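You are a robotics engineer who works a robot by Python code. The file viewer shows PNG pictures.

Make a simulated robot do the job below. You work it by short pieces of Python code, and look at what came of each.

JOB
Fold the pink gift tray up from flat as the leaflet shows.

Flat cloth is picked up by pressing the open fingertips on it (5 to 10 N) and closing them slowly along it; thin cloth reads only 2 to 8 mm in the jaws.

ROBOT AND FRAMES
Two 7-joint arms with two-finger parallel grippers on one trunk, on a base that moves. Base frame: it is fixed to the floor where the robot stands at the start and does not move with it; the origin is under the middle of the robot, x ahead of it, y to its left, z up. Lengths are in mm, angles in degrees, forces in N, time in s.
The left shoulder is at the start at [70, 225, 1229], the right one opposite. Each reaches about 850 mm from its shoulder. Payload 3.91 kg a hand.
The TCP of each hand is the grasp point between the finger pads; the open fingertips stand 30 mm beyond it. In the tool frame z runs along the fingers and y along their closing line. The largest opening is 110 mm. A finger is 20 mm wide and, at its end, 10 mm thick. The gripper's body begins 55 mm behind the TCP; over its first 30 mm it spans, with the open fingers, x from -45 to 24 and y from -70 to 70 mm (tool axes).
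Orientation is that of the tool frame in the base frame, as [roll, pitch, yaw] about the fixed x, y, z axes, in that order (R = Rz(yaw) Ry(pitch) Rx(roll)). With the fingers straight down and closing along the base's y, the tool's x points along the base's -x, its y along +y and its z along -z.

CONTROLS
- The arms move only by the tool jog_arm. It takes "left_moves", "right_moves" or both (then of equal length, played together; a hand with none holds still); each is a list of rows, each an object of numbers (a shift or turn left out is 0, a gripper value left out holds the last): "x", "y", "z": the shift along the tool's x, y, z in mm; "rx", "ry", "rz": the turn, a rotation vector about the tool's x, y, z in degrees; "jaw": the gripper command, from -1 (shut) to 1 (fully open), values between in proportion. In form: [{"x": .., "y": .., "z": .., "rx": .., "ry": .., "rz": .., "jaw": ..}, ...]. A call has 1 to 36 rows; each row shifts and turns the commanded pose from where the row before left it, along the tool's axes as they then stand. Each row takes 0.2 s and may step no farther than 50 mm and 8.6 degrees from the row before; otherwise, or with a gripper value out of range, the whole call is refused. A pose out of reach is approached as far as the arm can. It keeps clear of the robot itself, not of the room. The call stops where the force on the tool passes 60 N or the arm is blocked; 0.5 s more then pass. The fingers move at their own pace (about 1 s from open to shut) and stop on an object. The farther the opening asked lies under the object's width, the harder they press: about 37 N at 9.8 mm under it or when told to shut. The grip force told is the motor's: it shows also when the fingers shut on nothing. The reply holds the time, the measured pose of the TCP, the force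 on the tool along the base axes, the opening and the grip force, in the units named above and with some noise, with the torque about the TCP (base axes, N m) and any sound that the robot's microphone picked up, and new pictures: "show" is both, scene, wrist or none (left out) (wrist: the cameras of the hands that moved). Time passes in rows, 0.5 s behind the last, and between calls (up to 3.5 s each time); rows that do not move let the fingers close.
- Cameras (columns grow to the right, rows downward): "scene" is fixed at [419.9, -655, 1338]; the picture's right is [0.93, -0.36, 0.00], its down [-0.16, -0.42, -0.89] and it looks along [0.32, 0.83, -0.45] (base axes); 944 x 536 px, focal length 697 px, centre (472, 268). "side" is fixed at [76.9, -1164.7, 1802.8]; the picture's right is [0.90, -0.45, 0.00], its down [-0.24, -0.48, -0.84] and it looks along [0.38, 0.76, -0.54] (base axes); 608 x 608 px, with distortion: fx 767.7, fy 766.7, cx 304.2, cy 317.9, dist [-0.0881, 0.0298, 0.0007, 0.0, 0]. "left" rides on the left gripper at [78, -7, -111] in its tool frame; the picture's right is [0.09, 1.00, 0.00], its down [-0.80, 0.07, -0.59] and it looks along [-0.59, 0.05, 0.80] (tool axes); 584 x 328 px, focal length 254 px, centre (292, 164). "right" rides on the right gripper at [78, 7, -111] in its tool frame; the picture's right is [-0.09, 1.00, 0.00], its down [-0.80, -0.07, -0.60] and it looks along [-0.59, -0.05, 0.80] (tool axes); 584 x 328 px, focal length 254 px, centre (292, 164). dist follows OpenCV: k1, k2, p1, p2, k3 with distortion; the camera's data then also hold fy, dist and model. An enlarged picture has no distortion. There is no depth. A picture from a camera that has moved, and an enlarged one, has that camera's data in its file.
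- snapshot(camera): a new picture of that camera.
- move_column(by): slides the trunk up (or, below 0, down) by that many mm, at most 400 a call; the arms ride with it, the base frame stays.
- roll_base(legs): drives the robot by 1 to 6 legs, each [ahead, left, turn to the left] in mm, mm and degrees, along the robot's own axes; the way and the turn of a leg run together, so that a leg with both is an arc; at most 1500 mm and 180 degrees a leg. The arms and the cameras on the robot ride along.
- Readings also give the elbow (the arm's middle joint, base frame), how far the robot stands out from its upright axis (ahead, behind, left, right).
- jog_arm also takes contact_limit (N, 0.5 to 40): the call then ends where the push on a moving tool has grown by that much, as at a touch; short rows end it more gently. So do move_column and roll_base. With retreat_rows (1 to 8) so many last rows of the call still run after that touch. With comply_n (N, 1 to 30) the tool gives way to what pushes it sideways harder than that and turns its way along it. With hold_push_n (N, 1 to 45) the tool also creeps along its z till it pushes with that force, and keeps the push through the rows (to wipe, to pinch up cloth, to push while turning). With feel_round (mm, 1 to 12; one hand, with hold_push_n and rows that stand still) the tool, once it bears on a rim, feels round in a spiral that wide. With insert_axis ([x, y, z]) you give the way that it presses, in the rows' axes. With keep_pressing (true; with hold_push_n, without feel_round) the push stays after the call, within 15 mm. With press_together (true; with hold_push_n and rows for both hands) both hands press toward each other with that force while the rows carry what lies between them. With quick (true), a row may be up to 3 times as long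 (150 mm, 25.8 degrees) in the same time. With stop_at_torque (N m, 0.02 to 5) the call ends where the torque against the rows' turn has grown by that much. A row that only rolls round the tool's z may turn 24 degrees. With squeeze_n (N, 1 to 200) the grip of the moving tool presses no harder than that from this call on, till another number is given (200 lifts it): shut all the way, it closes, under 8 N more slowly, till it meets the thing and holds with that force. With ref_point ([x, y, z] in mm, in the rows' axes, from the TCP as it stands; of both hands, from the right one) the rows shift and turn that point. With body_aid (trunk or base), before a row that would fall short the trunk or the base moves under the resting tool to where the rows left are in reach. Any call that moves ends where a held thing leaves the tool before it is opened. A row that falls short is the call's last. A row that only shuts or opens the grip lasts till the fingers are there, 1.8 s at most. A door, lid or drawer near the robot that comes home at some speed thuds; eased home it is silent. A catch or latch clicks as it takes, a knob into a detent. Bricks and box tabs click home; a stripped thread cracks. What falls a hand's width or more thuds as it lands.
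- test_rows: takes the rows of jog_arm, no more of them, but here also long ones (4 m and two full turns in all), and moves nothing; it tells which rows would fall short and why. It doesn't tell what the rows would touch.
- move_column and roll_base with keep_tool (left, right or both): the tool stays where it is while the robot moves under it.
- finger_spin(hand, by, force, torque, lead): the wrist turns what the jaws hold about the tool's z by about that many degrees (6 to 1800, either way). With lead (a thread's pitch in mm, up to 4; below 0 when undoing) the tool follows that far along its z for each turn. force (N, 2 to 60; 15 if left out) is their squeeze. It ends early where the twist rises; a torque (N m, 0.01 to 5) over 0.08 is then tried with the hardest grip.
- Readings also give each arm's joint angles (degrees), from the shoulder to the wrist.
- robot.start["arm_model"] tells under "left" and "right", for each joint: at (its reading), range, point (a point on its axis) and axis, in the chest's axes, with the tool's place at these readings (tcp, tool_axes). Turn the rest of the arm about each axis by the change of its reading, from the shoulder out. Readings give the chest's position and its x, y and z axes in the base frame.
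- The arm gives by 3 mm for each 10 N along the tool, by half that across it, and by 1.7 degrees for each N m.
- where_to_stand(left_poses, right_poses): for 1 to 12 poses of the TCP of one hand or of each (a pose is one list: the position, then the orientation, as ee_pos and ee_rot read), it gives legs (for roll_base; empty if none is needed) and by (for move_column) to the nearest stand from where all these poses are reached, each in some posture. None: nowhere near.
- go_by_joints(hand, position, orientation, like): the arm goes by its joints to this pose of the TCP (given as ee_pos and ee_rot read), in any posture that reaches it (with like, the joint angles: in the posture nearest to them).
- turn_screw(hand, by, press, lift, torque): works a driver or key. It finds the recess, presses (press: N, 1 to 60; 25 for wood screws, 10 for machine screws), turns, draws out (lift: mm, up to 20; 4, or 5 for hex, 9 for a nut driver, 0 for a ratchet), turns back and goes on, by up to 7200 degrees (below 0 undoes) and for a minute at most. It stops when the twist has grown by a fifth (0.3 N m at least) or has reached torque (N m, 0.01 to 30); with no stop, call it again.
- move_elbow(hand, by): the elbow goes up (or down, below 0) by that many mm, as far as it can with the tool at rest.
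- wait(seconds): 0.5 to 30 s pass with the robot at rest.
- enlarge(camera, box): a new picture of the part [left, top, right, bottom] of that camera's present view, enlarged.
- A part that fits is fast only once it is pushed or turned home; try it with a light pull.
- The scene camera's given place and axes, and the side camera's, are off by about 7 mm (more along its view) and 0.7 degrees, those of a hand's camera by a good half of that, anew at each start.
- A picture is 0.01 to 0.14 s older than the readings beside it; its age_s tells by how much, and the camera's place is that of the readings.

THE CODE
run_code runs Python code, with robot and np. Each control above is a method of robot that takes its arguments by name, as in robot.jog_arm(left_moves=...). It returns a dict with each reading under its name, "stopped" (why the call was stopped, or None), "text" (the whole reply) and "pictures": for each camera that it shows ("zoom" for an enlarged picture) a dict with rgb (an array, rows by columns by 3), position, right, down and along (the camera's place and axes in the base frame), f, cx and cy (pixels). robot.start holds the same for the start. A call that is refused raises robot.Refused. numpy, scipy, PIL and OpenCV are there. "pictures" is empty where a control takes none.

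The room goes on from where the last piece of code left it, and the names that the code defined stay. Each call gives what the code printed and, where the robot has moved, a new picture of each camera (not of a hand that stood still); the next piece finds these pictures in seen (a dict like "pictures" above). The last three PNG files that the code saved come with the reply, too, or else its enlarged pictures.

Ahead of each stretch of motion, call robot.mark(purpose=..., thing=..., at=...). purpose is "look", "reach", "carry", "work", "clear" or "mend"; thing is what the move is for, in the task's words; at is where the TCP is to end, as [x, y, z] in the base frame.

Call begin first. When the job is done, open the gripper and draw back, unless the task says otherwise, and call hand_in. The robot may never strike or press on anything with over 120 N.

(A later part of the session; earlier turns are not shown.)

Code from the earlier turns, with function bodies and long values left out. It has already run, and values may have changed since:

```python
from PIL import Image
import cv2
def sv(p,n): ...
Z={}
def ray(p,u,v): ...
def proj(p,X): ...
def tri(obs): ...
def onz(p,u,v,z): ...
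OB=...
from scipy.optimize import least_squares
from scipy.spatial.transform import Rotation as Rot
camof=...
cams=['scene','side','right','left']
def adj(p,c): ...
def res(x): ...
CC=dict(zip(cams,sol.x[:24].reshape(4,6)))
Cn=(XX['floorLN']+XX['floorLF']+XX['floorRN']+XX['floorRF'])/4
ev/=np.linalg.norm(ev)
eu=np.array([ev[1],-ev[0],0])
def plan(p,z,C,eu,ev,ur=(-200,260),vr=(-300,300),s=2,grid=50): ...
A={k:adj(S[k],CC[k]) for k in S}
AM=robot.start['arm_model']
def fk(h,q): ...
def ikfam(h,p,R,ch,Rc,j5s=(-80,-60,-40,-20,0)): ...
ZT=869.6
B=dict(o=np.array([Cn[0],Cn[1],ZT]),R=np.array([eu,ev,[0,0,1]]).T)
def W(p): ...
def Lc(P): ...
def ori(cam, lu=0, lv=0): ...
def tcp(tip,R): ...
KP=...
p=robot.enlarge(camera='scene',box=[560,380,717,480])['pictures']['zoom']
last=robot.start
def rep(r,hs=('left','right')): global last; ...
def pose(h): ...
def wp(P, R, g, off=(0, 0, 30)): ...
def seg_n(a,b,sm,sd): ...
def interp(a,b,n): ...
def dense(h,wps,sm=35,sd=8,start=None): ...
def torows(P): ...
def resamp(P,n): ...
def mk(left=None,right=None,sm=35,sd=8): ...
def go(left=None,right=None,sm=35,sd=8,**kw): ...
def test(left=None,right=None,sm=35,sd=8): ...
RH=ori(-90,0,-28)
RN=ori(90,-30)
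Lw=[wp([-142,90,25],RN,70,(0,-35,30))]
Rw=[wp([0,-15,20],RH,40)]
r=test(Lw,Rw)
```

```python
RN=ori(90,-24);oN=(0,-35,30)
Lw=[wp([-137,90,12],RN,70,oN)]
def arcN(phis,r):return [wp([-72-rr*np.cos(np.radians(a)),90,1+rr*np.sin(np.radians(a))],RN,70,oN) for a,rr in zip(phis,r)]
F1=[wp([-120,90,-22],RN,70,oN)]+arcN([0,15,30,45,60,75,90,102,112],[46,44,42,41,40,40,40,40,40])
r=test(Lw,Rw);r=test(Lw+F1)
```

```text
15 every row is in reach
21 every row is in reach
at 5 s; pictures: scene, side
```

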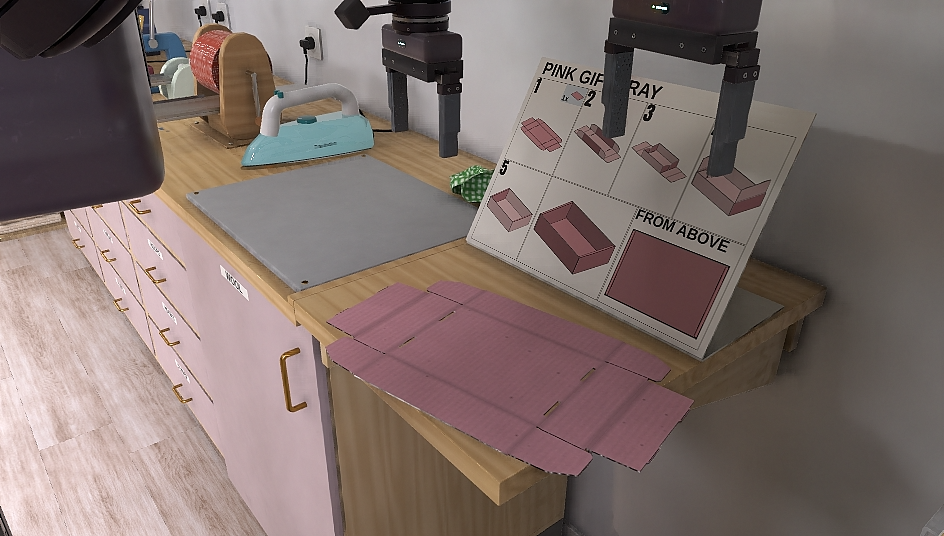

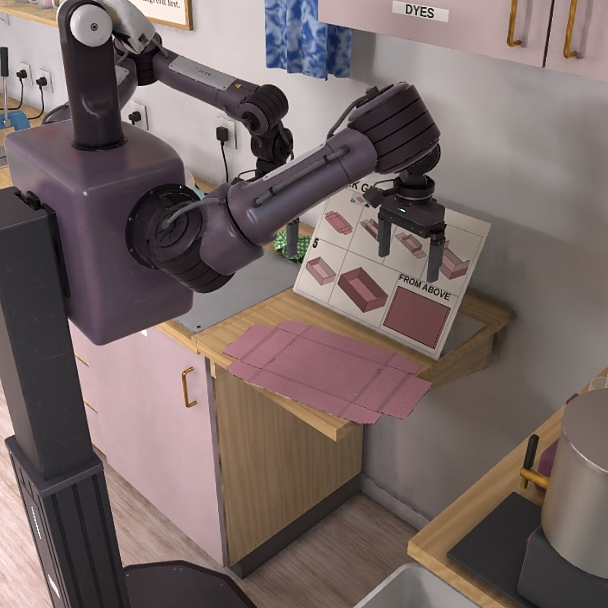

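```python
def mark(p,t,w):robot.mark(purpose=p,thing=t,at=[round(float(x),1) for x in w[0]])
mark('reach','pink gift tray: floor and near long wall',Lw[-1])
r=go(Lw,Rw)
```

```text
t 9.2 stopped: None {"left joints allow a turn about the tool's z of": [40.0, -20.0], "right joints allow a turn about the tool's z of": [150.0, -220.0]}
  left tip [-105.7   91.9   27. ] F [0.1 0.5 0.2] g 70.2 0.1 q [  93.  -16. -128.  111.  -73.  -24.  149.] el [ 559.  112. 1341.]
  right tip [ -2.  -13.7  20.2] F [ 0.8 -0.  -0.1] g 40.1 0.1 q [  91.   31. -128.   91.  -34.   21.   43.] el [ 643. -370. 1329.]
at 9 s; pictures: scene, right, left, side
```

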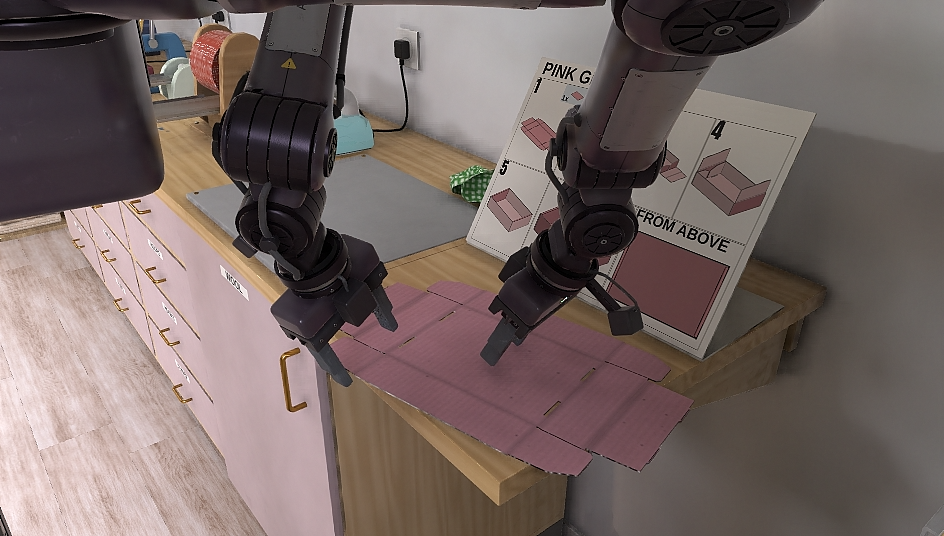

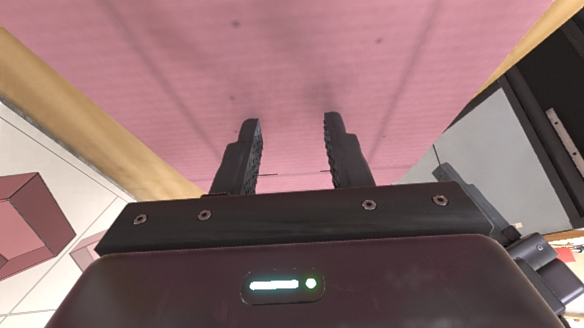

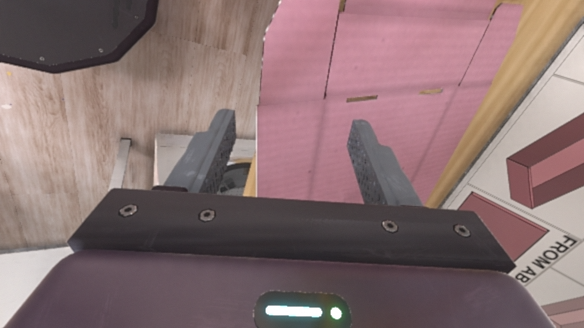

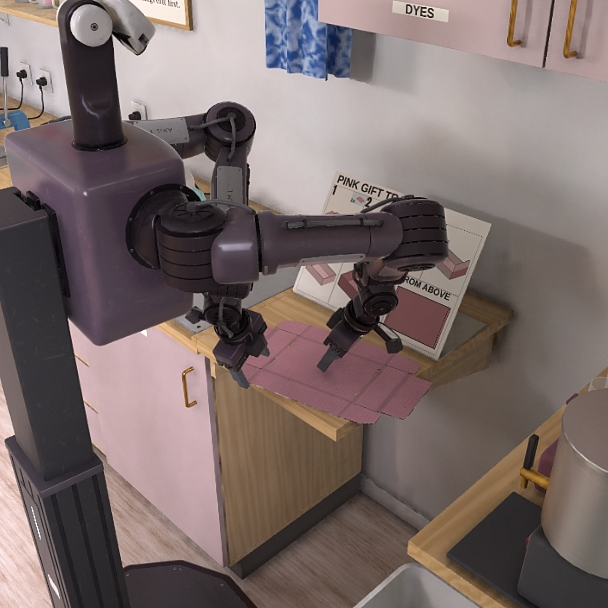

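```python
def axis(h,d): return [float(x) for x in pose(h)[1].T@(B['R']@np.array(d,float))]
def shift(h,d,g=None):
    p,R=pose(h);return (p+B['R']@np.array(d,float),R,g)
def corners(h):
    p,R=pose(h);g=last[h+'_gripper_width']/2
    return np.array([p+R@[x,y,30] for y in(-g-10,-g,g,g+10) for x in(-10,10)])
mark('work','hold the tray floor down',wp([0,-15,6],RH,40))
r=go(right=[wp([0,-15,-1],RH,40)],sm=4,contact_limit=3)
r=robot.jog_arm(right_moves=[{}]*3,hold_push_n=12,insert_axis=axis('right',[0,0,-1]),keep_pressing=True);rep(r)
print(r['text']);print(Lc(corners('right')))
p=robot.enlarge(camera='scene',box=[310,280,540,410])['pictures']['zoom'];Z['c1']=p
im=np.array(p['rgb']).astype(np.uint8).copy()
for h in('left','right'):
    for uv in proj(adj(p,CC['scene']),corners(h)):cv2.circle(im,(int(round(uv[0])),int(round(uv[1]))),2,(0,255,0),-1)
Image.fromarray(im).save('c1.png')
```

```text
t 10.8 stopped: stopped in row 5 (right hand): the force on the tool changed by as much as was asked; the commanded pose now lies on the row's line, as far along as the tool got {"right joints allow a turn about the tool's z of": [150.0, -220.0], 'stopped in row 5 (right hand)': "the force on the tool changed by as much as was asked; the commanded pose now lies on the row's line, as far along as the tool got"}
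  left tip [-105.5   91.6   26.9] F [0.2 0.5 0.3] g 70.2 0.0 q [  93.  -16. -128.  111.  -73.  -24.  149.] el [ 559.  112. 1341.]
  right tip [  0.3 -15.7   7.8] F [-0.6  0.2  0.3] g 40.1 0.0 q [  88.   31. -125.   89.  -36.   21.   41.] el [ 646. -374. 1317.]
t 11.6 stopped: None {'left_mean force': [-0.09, 0.1, 0.02], 'right_mean force': [-1.58, -1.64, 9.48], 'right_still pressing with': 12, "right joints allow a turn about the tool's z of": [150.0, -220.0]}
  left tip [-107.4   91.4   27.4] F [ 0.1 -0.3  0.1] g 70.2 0.0 q [  93.  -16. -128.  111.  -73.  -24.  149.] el [ 559.  112. 1341.]
  right tip [  0.1 -15.6   7.3] F [-3.1 -1.2 13.9] g 40.1 0.1 q [  87.   31. -125.   88.  -35.   21.   41.] el [ 640. -371. 1313.]
time_s: 11.6
left_ee_pos: [535.9, -24.8, 924.4]
left_ee_rot: [156.1, -0.2, 122.0]
left_force: [0.2, -0.2, 0.1]
left_mean force: [-0.09, 0.1, 0.02]
left_moment: [-0.01, 0.0, -0.01]
left_gripper_width: 70.2
left_grasp_force: 0.0
left_joint angles: [93.3, -16.2, -127.8, 111.2, -73.2, -23.7, 149.1]
left_elbow: [558.8, 111.6, 1341.2]
right_ee_pos: [701.5, -64.4, 903.3]
right_ee_rot: [-179.9, 28.5, -58.1]
right_force: [-2.0, -2.7, 13.9]
right_mean force: [-1.58, -1.64, 9.48]
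right_still pressing with: 12
right_moment: [-0.02, 0.12, 0.0]
right_gripper_width: 40.1
right_grasp_force: 0.1
right_joint angles: [87.4, 30.7, -125.1, 87.9, -35.4, 21.1, 40.7]
right_elbow: [640.2, -371.3, 1313.0]
right joints allow a turn about the tool's z of: [150.0, -220.0]
trunk travel left (down, up): [-833.0, 107.0]
robot x, y, heading: [238.7, -85.2, 11.9]
stands out: [543.0, 265.0, 291.0, 447.0]
chest position: [243.1, -85.7, 1337.9]
chest axes: [[0.9788, 0.2047, -0.0023], [-0.2047, 0.9788, 0.0013], [0.0026, -0.0008, 1.0]]
[[ 30.2  -6.8  12.2]
 [ 30.1 -24.4   2.6]
 [ 20.2  -6.8  12.1]
 [ 20.1 -24.4   2.6]
 [-19.9  -6.8  12.1]
 [-20.  -24.3   2.5]
 [-29.9  -6.8  12.1]
 [-30.  -24.3   2.5]]
at 12 s; pictures: scene, right, side, c1.png
```

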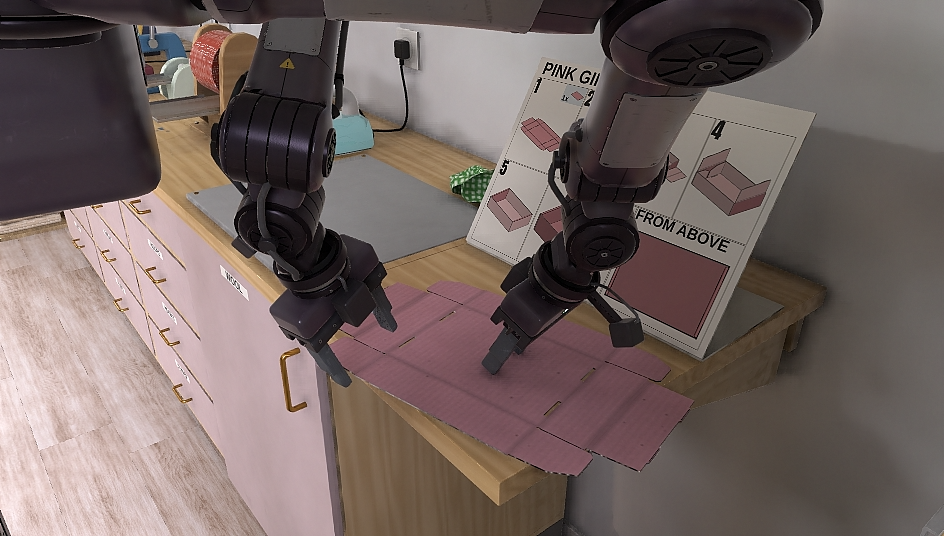

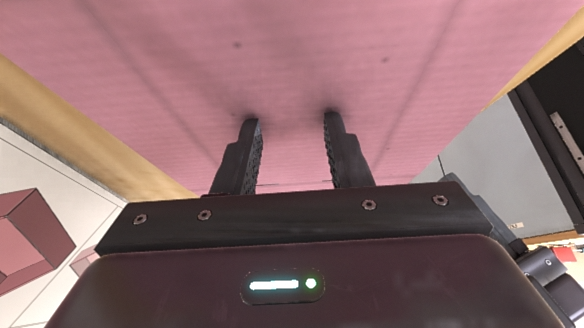

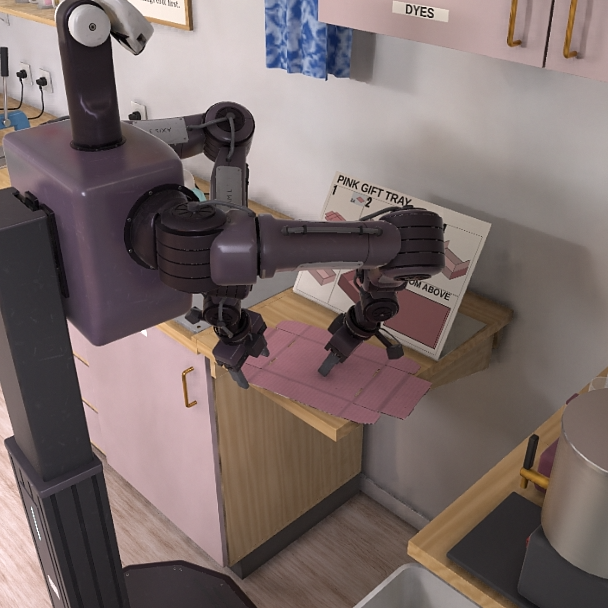

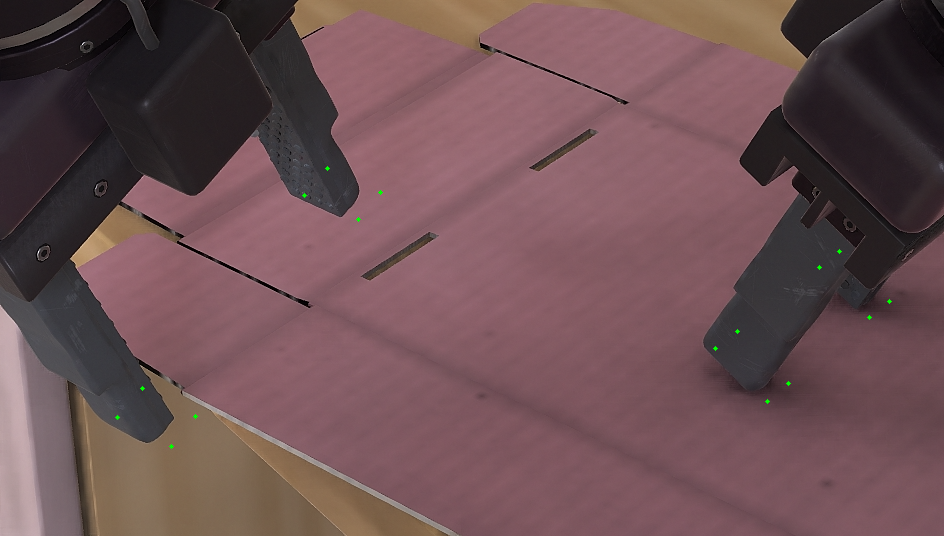

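```python
for n,c,b in [('lf2','left',[200,0,520,180]),('s3','side',[210,290,440,430]),('c2','scene',[480,330,720,500])]:
    r=robot.enlarge(camera=c,box=b); Z[n]=r['pictures']['zoom']; sv(Z[n],n+'.png')
Image.open('lf2.png').resize((1168,656),Image.LANCZOS).save('lf2.png')
```

```text
at 12 s; pictures: s3.png, c2.png, lf2.png
```

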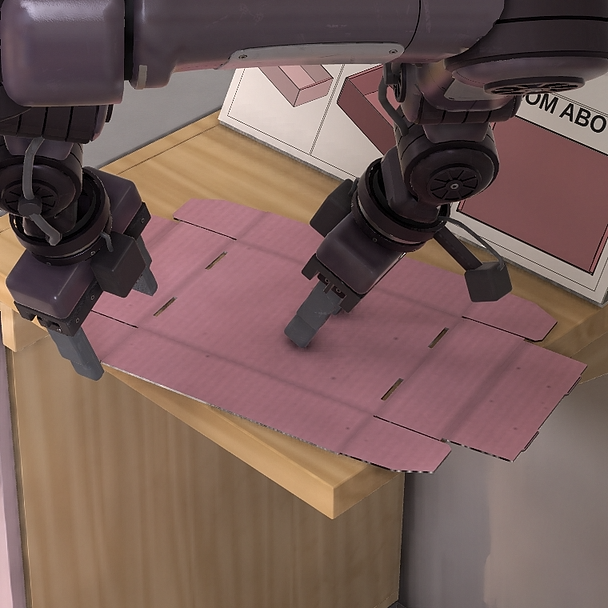

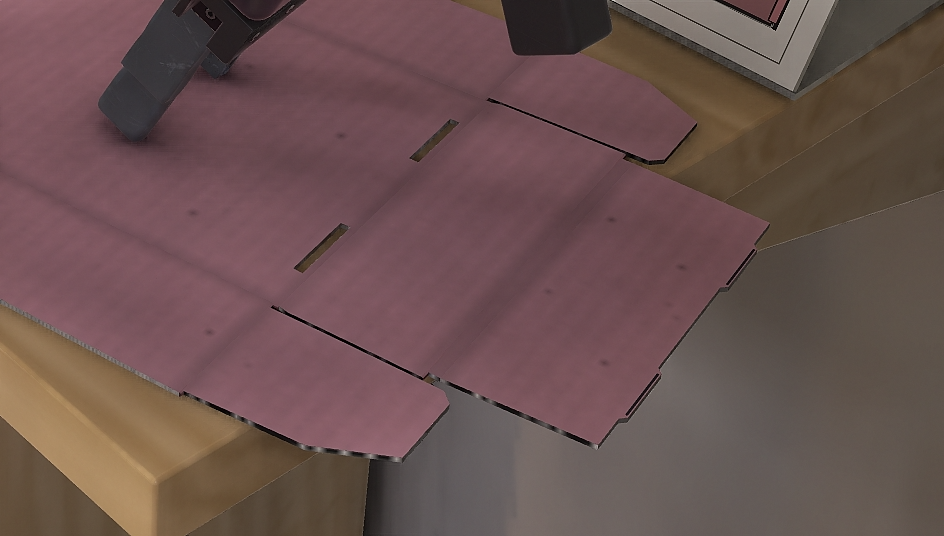

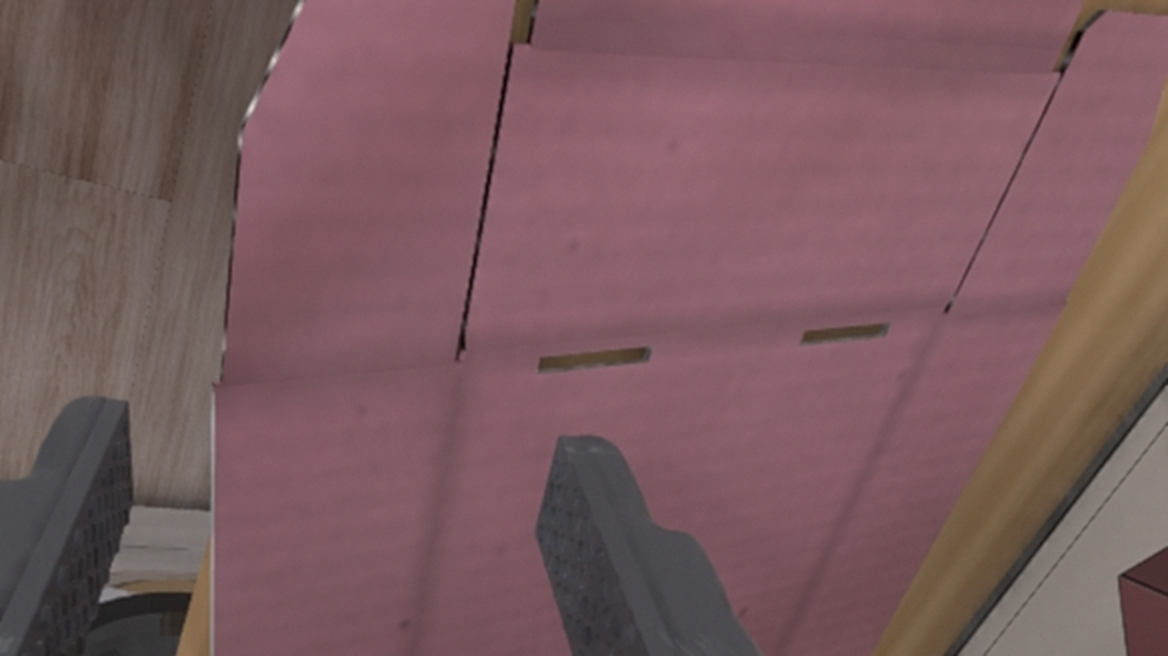

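```python
def adjc(p,c):
    # correction in the camera's own axes
    q=dict(p);M=np.array([p['right'],p['down'],p['along']]).T
    q['position']=p['position']+M@c[:3];M2=M@Rot.from_rotvec(np.radians(c[3:])).as_matrix()
    q['right'],q['down'],q['along']=M2.T
    return q
camof.update(lf2='left',s3='side',c1='scene',c2='scene')
OB2={k:list(v) for k,v in OB.items() if k.startswith(('floor','inn'))}
OB2['floorLN']+=[('lf2',460/2,360/2)];OB2['floorLF']+=[('lf2',946/2,313/2)]
OB2['wallLN']=[('b1',220,438),('s2',165,377),('lf2',215/2,385/2)]
OB2['wallLF']=[('b1',724,116),('s2',444,131),('lf2',1068/2,302/2)]
OB2['slotLN']=[('b1',422.5,314),('s2',271,287),('lf2',594/2,360/2),('lf1',318.5,170.5),('r1',321,137)]
OB2['slotLF']=[('b1',576,215.5),('s2',356,211),('lf2',845/2,334/2),('lf1',368.5,235),('r1',344.5,192)]
OB2['slotRN']=[('b2',321,247.5),('s3',392,389.5),('r1',147,241)]
OB2['slotRF']=[('b2',434,140.5),('s3',439,338),('r1',178,281)]
OB2['topLN']=[('lf2',513/2,43/2),('b1',218,301)]
OB2['topLF']=[('lf2',1061/2,72/2),('b1',513,124)]
pl,Rl=pose('left');pr,Rr=pose('right')
KN=[(pl+Rl@[-10,35,30],'c1',341,217),(pl+Rl@[10,35,30],'c1',288,193),(pl+Rl@[-10,-35,30],'c1',176,419),
(pl+Rl@[10,35,30],'lf2',560/2,436/2),(pl+Rl@[-10,35,30],'lf2',535/2,532/2),(pl+Rl@[10,-35,30],'lf2',129/2,401/2),(pl+Rl@[-10,-35,30],'lf2',134/2,503/2),
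(pr+Rr@[0,29,29],'c1',727,368),(pr+Rr@[0,29,29],'s3',292,340),(pl+Rl@[-10,35,30],'s3',150,296),(pl+Rl@[-10,-35,30],'s3',105,369)]
names=list(OB2);X0=np.array([tri([(Z[n],u,v) for n,u,v in OB2[k]])[0] for k in names]);X0[:,2]=872
def res(x):
    C=x[:24].reshape(4,6);X=x[25:].reshape(-1,3);z=x[24];r=[(z-872.6)/.5]
    for i,c in enumerate(cams):
        s=1 if i<2 else .55
        r+=list(C[i,:3]/(5*s))+list(C[i,3:]/(.45*s))
    for j,k in enumerate(names):
        for n,u,v in OB2[k]:
            r+=list((proj(adjc(Z[n],C[cams.index(camof[n])]),X[j])-[u,v])/(1.5 if n[0] in 'bs' else 1.2))
        r.append((X[j,2]-z)/(.3 if 'inn' not in k else 1))
    for P,n,u,v in KN:r+=list((proj(adjc(Z[n],C[cams.index(camof[n])]),P)-[u,v])/2)
    return np.array(r)
sol=least_squares(res,np.r_[np.zeros(24),872,X0.ravel()])
CC=dict(zip(cams,sol.x[:24].reshape(4,6)));zt=sol.x[24];XX=dict(zip(names,sol.x[25:].reshape(-1,3)))
print(CC,zt,np.sqrt(np.mean(sol.fun**2)),sol.fun[-22:]*2)
Cn=(XX['floorLN']+XX['floorLF']+XX['floorRN']+XX['floorRF'])/4;print('shift',Lc(Cn))
ev=(XX['floorLN']+XX['floorLF']-XX['floorRN']-XX['floorRF']);ev[2]=0;ev/=np.linalg.norm(ev);eu=np.array([ev[1],-ev[0],0])
ZT=zt-1.6;B=dict(o=np.array([Cn[0],Cn[1],ZT]),R=np.array([eu,ev,[0,0,1]]).T);print(B['o'],np.degrees(np.arctan2(eu[1],eu[0])))
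for k in XX:print(k,Lc(XX[k]))
print('table edge',[Lc(onz(adjc(Z[n],CC['scene']),u,v,ZT)) for n,u,v in[('b2',158,483),('b2',0,345),('b1',0,160),('b1',150,300),('b2',790,100)]])
print(Lc(corners('left')))
```

```text
{'scene': array([ 4. , -0.2, -0.3, -0.6, -0.1, -0.5]), 'side': array([ 4.9, -0.4,  0.3,  0.1,  0.1,  0.1]), 'right': array([-3.4,  1. , -3.1, -0. ,  0.1,  0. ]), 'left': array([-1. ,  1.1,  2.9, -0.2, -0.4,  0.2])} 873.0496833923863 0.6079170993534402 [-0.7  1.1 -0.9  0.7  1.8 -4.5 -0.5 -1.3 -0.6  1.7  0.9  0.5  1.5  2.6 -0.5 -0.1  1.   0.2  2.2  0.2  0.4  0.6]
shift [-0.1 -5.8  3.6]
[688.7 -44.  871.4] 31.813640666101517
floorLN [-72.2 104.8   1.8]
floorLF [ 72.2 103.5   1.6]
innLN [-64.8 212.7   1.1]
innLF [ 65.9 212.    0.8]
floorRN [ -72.2 -103.9    1.7]
floorRF [  72.2 -104.4    1.6]
innRN [ -64.5 -212.1    1.3]
innRF [  66.4 -213.1    1.6]
wallLN [-122.4  104.     1.7]
wallLF [122.8 102.5   1.5]
slotLN [-38.2 101.1   1.7]
slotLF [ 37.4 100.8   1.6]
slotRN [ -37.3 -100.8    1.6]
slotRF [  37.8 -101.5    1.6]
topLN [-71.6 157.9   1.5]
topLF [ 71.6 157.4   1.6]
table edge [array([-155.4, -118.3,    0. ]), array([-137.8,  -45.6,    0. ]), array([-54.6, 281.6,   0. ]), array([-83. , 176.3,   0. ]), array([ 142.3, -191.4,    0. ])]
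[[-148.7   86.9    7.2]
 [-148.8  106.9    7.3]
 [-139.6   86.9   11.3]
 [-139.7  106.9   11.3]
 [ -75.4   87.    39.7]
 [ -75.5  107.    39.8]
 [ -66.3   87.    43.8]
 [ -66.3  107.    43.8]]
at 12 s; pictures: none, as the robot has not moved
```

```python
F1=[wp([-120,90,-20],RN,70,oN)]+arcN([0,15,30,45,60,75,90,102,112],[46,44,42,41,40,40,40,40,40])
mark('work','fold the near long wall up',F1[-1])
r=go(F1,sm=13,contact_limit=10)
p=robot.enlarge(camera='scene',box=[310,250,720,490])['pictures']['zoom'];sv(p,'n1.png');Z['n1']=p
if not r['stopped']:
    w=[wp([-70,88,46],RN,70,oN),wp([-72,85,64],RN,70,oN)]
    mark('clear','near long wall',w[-1]);r=go(w,sm=20)
```

```text
t 17.6 stopped: None {'right_still pressing with': 12, "left joints allow a turn about the tool's z of": [110.0, -40.0]}
  left tip [-23.9  90.3  53.8] F [-2.8 -0.5  1.5] g 70.3 0.4 q [  99.   -4. -126.  110.  -68.  -21.  133.] el [ 558.  179. 1375.]
  right tip [ 1.7 -9.5  6.6] F [ 0.4 -0.6 12.3] g 40.0 0.1 q [  87.   31. -125.   88.  -35.   20.   41.] el [ 641. -372. 1314.]
t 18.6 stopped: None {'right_still pressing with': 12, "left joints allow a turn about the tool's z of": [130.0, -40.0]}
  left tip [-38.8  85.1  75.6] F [-0.1  0.2 -0.3] g 70.1 0.1 q [ 101.   -5. -122.  112.  -72.  -19.  137.] el [ 557.  171. 1386.]
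  right tip [ 1.7 -9.4  6.6] F [-0.2 -1.5 12.5] g 40.0 0.1 q [  87.   31. -125.   88.  -36.   20.   41.] el [ 641. -372. 1314.]
at 19 s; pictures: scene, left, side, n1.png
```

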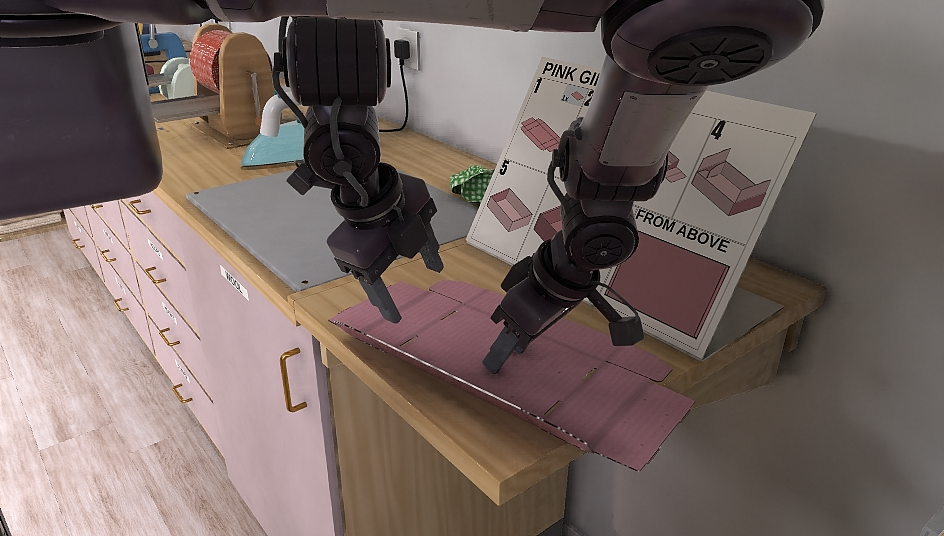

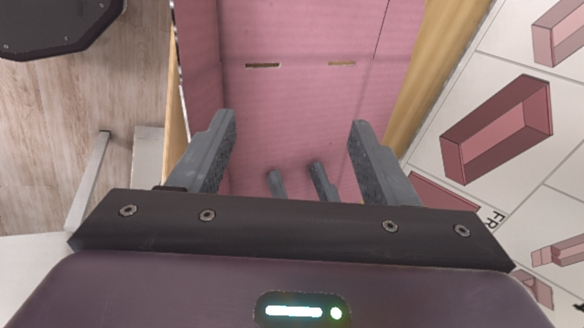

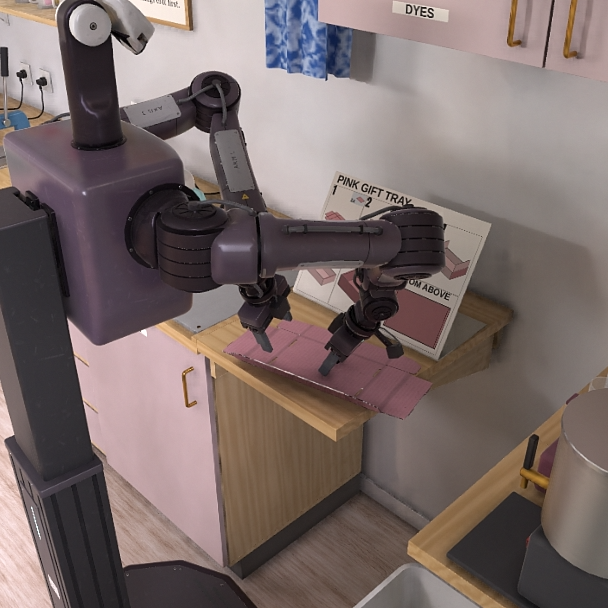

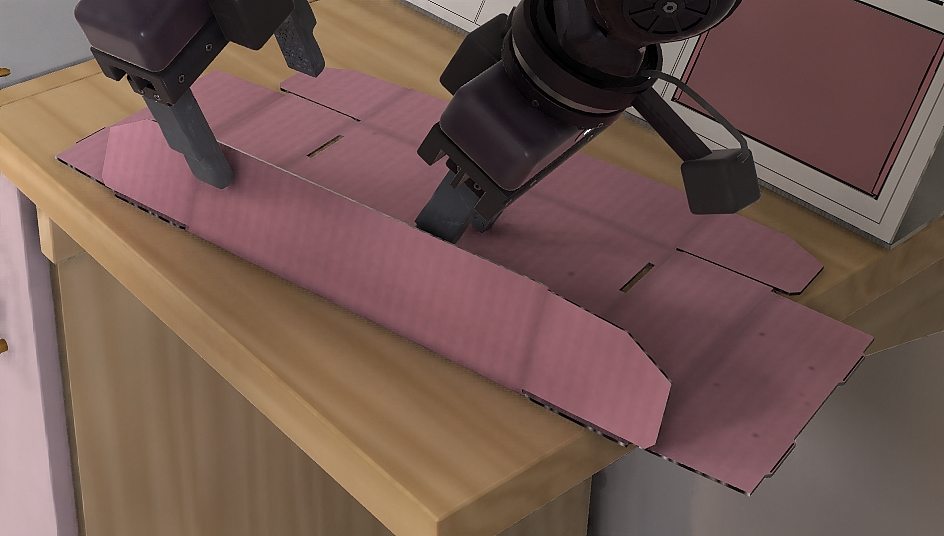

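```python
HU,HV,HE,HW=71.5,104.3,102.3,51.2
def model(N=0,F=0,eLN=0,eLF=0,eRN=0,eRF=0,L=(0,0,0),R=(0,0,0),d=(0,0,0)):
    w0=.8;out=[np.array([[HU,HV,w0],[-HU,HV,w0],[-HU,-HV,w0],[HU,-HV,w0]])]
    for su in(-1,1):
        for s in(-1,1):out.append(np.array([[su*23,s*101,1.6],[su*52,s*101,1.6]]))
    for s,a,es in((-1,N,(eLN,eRN)),(1,F,(eLF,eRF))):
        a=np.radians(a);up=np.array([s*np.cos(a),0,np.sin(a)]);nin=np.array([-s*np.sin(a),0,np.cos(a)]);o=np.array([s*HU,0,w0]);V=np.array([0,1.,0])
        out.append(np.array([o+V*HE,o+V*HE+up*HW,o-V*HE+up*HW,o-V*HE]))
        for sv_,e in zip((1,-1),es):
            e=np.radians(e);dd=sv_*V*np.cos(e)+nin*np.sin(e);o2=o+sv_*V*HE
            out.append(np.array([o2+dd*x+up*y for x,y in[(0,1.5),(0,49),(46,46.5),(68,34),(68,5),(64,1.5)]]))
    for s,(a,b,c) in((1,L),(-1,R)):
        o=np.array([0,s*HV,w0]);ang=0;U=np.array([1.,0,0])
        for da,l,w1,w2 in((a,53.3,71.6,71.6),(b,5,69,69),(c,50,69,65.4)):
            ang+=np.radians(da);o2=o+l*np.array([0,s*np.cos(ang),np.sin(ang)])
            out.append(np.array([o+U*w1,o2+U*w2,o2-U*w2,o-U*w1]));o=o2
    Rz=Rot.from_euler('z',d[2],degrees=True).as_matrix()
    return [P@Rz.T+[d[0],d[1],0] for P in out]
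def over(p,cam,name,sc=1,**kw):
    im=np.array(p['rgb']).astype(np.uint8).copy()
    if sc!=1:im=cv2.resize(im,None,fx=sc,fy=sc,interpolation=cv2.INTER_CUBIC)
    q=adjc(p,CC[cam])
    for P in model(**kw):
        if ((W(P)-q['position'])@q['along']).min()<5:continue
        cv2.polylines(im,[(proj(q,W(P))*sc*16).astype(np.int32)],True,(0,255,0),1,cv2.LINE_AA,4)
    Image.fromarray(im).save(name+'.png')
def zoom(c,b,n=None):
    p=robot.enlarge(camera=c,box=b)['pictures']['zoom']
    if n:Z[n]=p;camof[n]=c;sv(p,n+'.png')
    return p
def snap(c,n=None,sc=1):
    p=robot.snapshot(camera=c)['pictures'][c]
    if n:
        Z[n]=p;camof[n]=c;Image.fromarray(cv2.resize(np.array(p['rgb']).astype(np.uint8),None,fx=sc,fy=sc,interpolation=cv2.INTER_CUBIC)).save(n+'.png')
    return p
over(Z['n1'],'scene','o0',N=113)
over(zoom('scene',[310,250,720,490]),'scene','o1',N=58)
over(snap('left'),'left','o2',sc=2,N=58)
```

```text
at 19 s; pictures: o0.png, o1.png, o2.png
```

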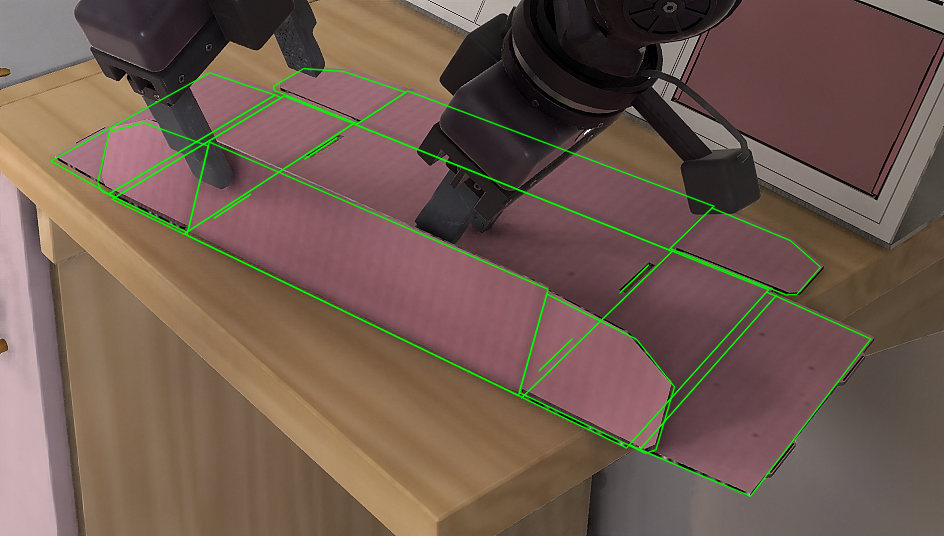

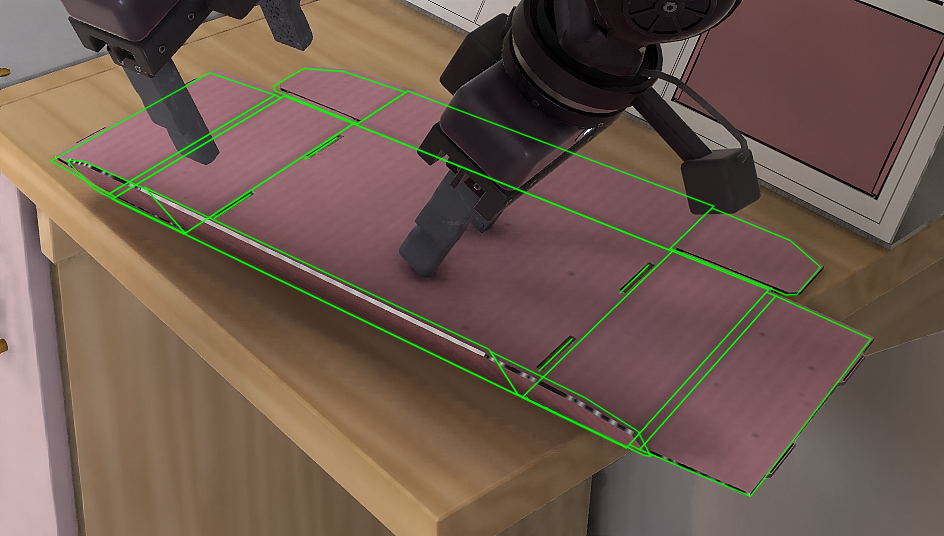

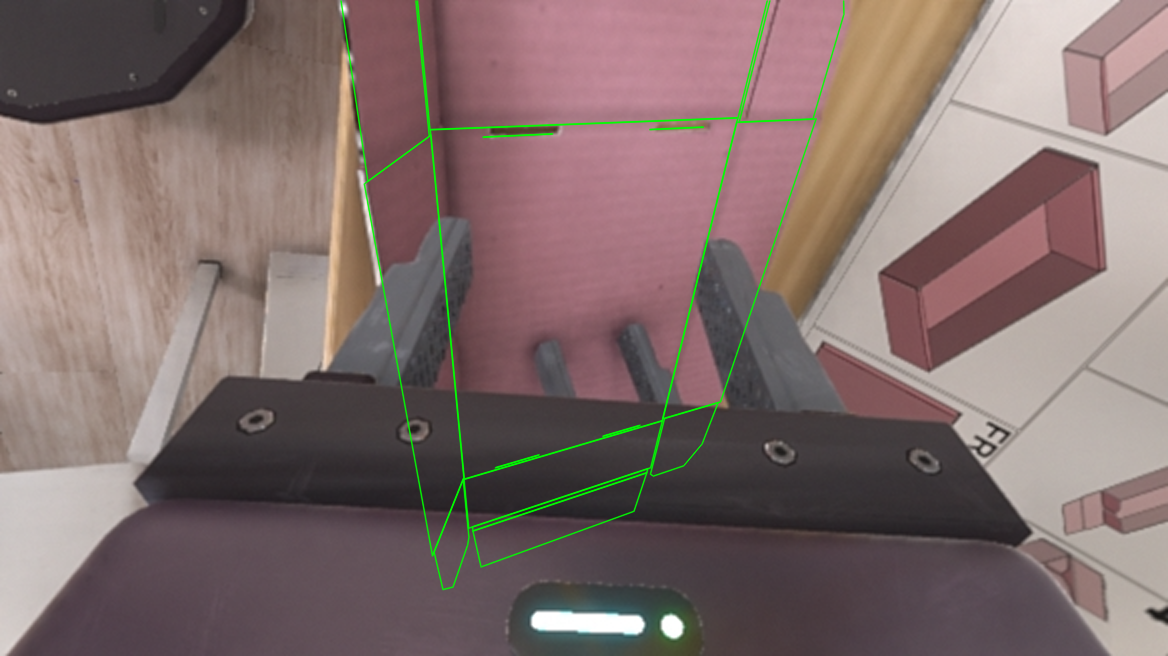

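```python
mark('work','hold the tray floor down',wp([0,-10,6],RH,14))
r=go(right=[wp([0.5,-10,11],RH,None),wp([0.5,-10,11],RH,14),wp([0.5,-10,9],RH,14),wp([0.5,-10,8],RH,14)])
r=robot.jog_arm(right_moves=[{}]*3,hold_push_n=20,insert_axis=axis('right',[0,0,-1]),keep_pressing=True);rep(r)
def arcN(phis,r,v):return [wp([-70.5-rr*np.cos(np.radians(a)),v,1+rr*np.sin(np.radians(a))],RN,70,oN) for a,rr in zip(phis,r)]
F2=[wp([-100,72,55],RN,70,oN),wp([-113,64,44],RN,70,oN),wp([-106,60,30],RN,70,oN)]+arcN([55,70,85,100,115,130,140,147],[41]+[40]*7,60)
r=test(F2,sm=15)
```

```text
t 20.1 stopped: None {"right joints allow a turn about the tool's z of": [150.0, -220.0]}
  left tip [-39.3  85.4  76.5] F [-0.9 -0.1 -0.6] g 70.1 0.0 q [ 101.   -5. -122.  112.  -72.  -19.  137.] el [ 557.  171. 1386.]
  right tip [  0.1 -11.4   6.8] F [-1.3  0.6  8.2] g 14.1 0.1 q [  88.   31. -125.   88.  -36.   21.   41.] el [ 644. -370. 1314.]
t 20.8 stopped: None {'left_mean force': [0.16, -0.24, 0.21], 'right_mean force': [-2.02, -2.31, 17.19], 'right_still pressing with': 20, "right joints allow a turn about the tool's z of": [150.0, -220.0]}
  left tip [-39.7  85.4  76.4] F [-0.8 -0.9 -0.1] g 70.1 0.0 q [ 101.   -5. -123.  112.  -72.  -19.  136.] el [ 557.  171. 1386.]
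  right tip [  0.  -11.4   6.6] F [-5.  -0.5 22.5] g 14.1 0.1 q [  87.   30. -125.   88.  -36.   21.   40.] el [ 645. -367. 1315.]
15 every row is in reach
at 21 s; pictures: scene, right, side
```

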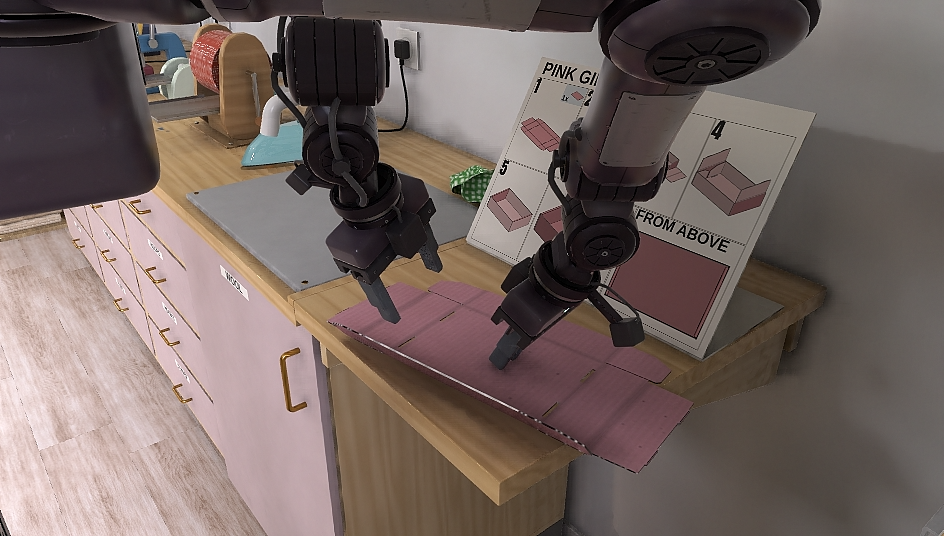

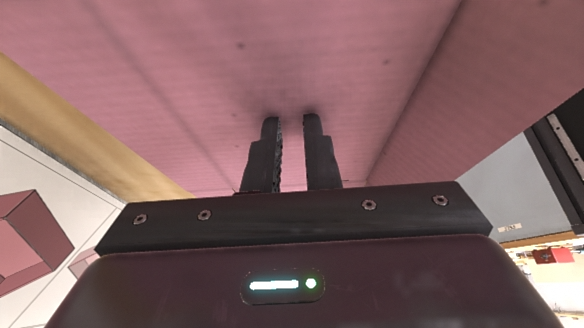

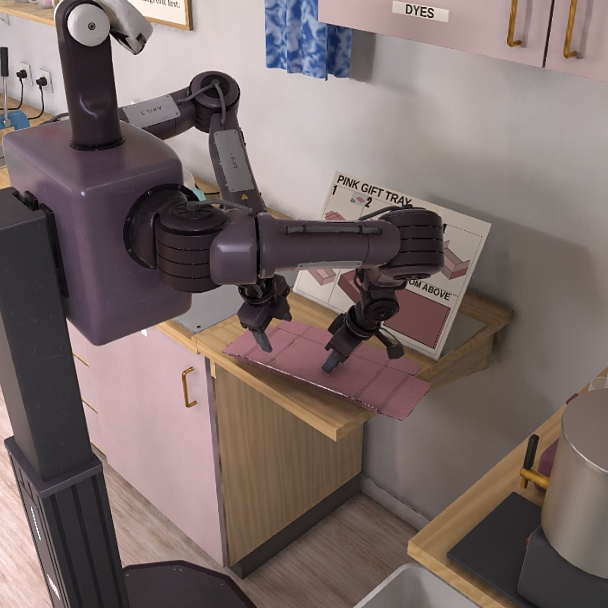

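```python
mark('work','crease the near long wall past upright',F2[-1])
r=go(F2,sm=15)
r=robot.wait(seconds=1.0);rep(r);print(np.array(r['left_mean force'])@B['R'] if 'left_mean force' in r else r['text'])
over(zoom('scene',[310,250,720,490]),'scene','o1',N=148)
```

```text
t 24.3 stopped: None {'right_still pressing with': 20, "left joints allow a turn about the tool's z of": [90.0, -50.0]}
  left tip [-7.8 59.8 39.6] F [-4.7  0.1  5.8] g 69.9 1.2 q [  97.   -6. -127.  101.  -65.  -19.  127.] el [ 562.  165. 1366.]
  right tip [  0.2 -11.4   6.6] F [-4.  -1.  20.5] g 14.1 0.1 q [  87.   30. -125.   87.  -36.   21.   40.] el [ 643. -368. 1315.]
t 25.3 stopped: None {'left_mean force': [-2.75, -2.62, 4.47], 'right_mean force': [-2.77, -3.13, 20.75], 'right_still pressing with': 20}
  left tip [-6.8 59.5 38.5] F [-3.  -0.8  3.7] g 69.9 0.9 q [  97.   -6. -127.  100.  -65.  -19.  127.] el [ 562.  165. 1366.]
  right tip [  0.3 -11.4   6.6] F [-4.6 -0.7 21.1] g 14.1 0.0 q [  87.   30. -125.   87.  -36.   22.   40.] el [ 643. -368. 1315.]
[-3.7 -0.8  4.5]
at 25 s; pictures: scene, left, side, o1.png
```

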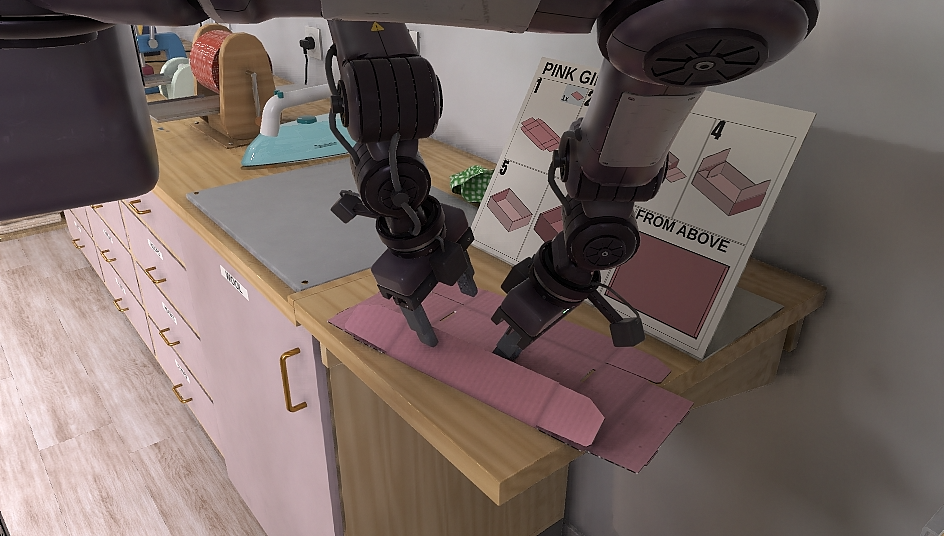

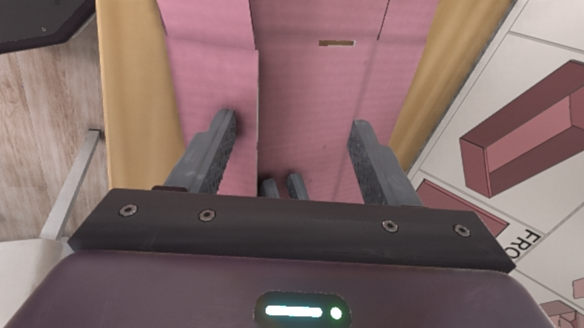

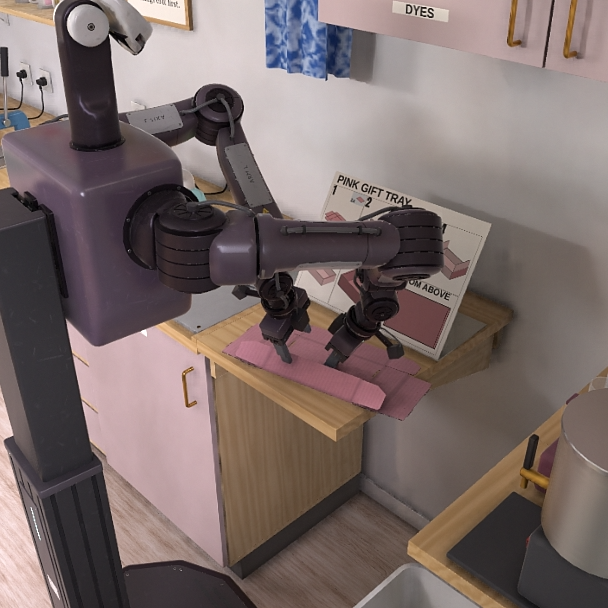

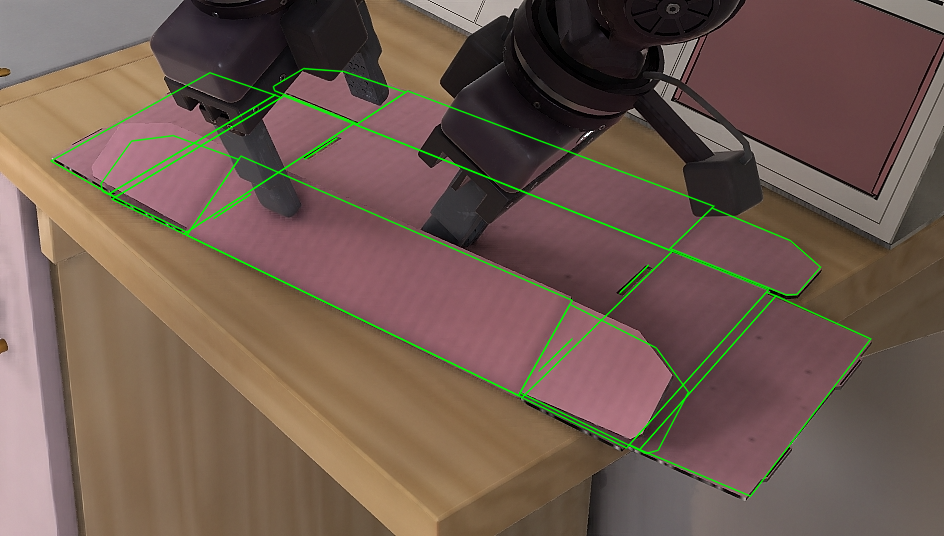

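```python
w=arcN([130,112,95,80],[40,41,44,50],60)+[wp([-76,60,66],RN,70,oN)]
mark('clear','near long wall',w[-1]);r=go(w,sm=18)
over(zoom('scene',[310,250,720,490]),'scene','o1',N=80)
over(snap('left'),'left','o2',sc=2,N=80)
```

```text
t 27.4 stopped: None {'right_still pressing with': 20, "left joints allow a turn about the tool's z of": [110.0, -40.0]}
  left tip [-41.3  59.6  78.9] F [-0.2  0.5 -0.1] g 70.0 0.2 q [ 101.   -8. -121.  107.  -73.  -17.  136.] el [ 559.  151. 1386.]
  right tip [  0.3 -11.3   6.6] F [-4.8 -1.5 22.5] g 14.1 0.1 q [  87.   30. -125.   87.  -36.   21.   40.] el [ 643. -368. 1315.]
at 27 s; pictures: scene, left, side, o1.png, o2.png
```

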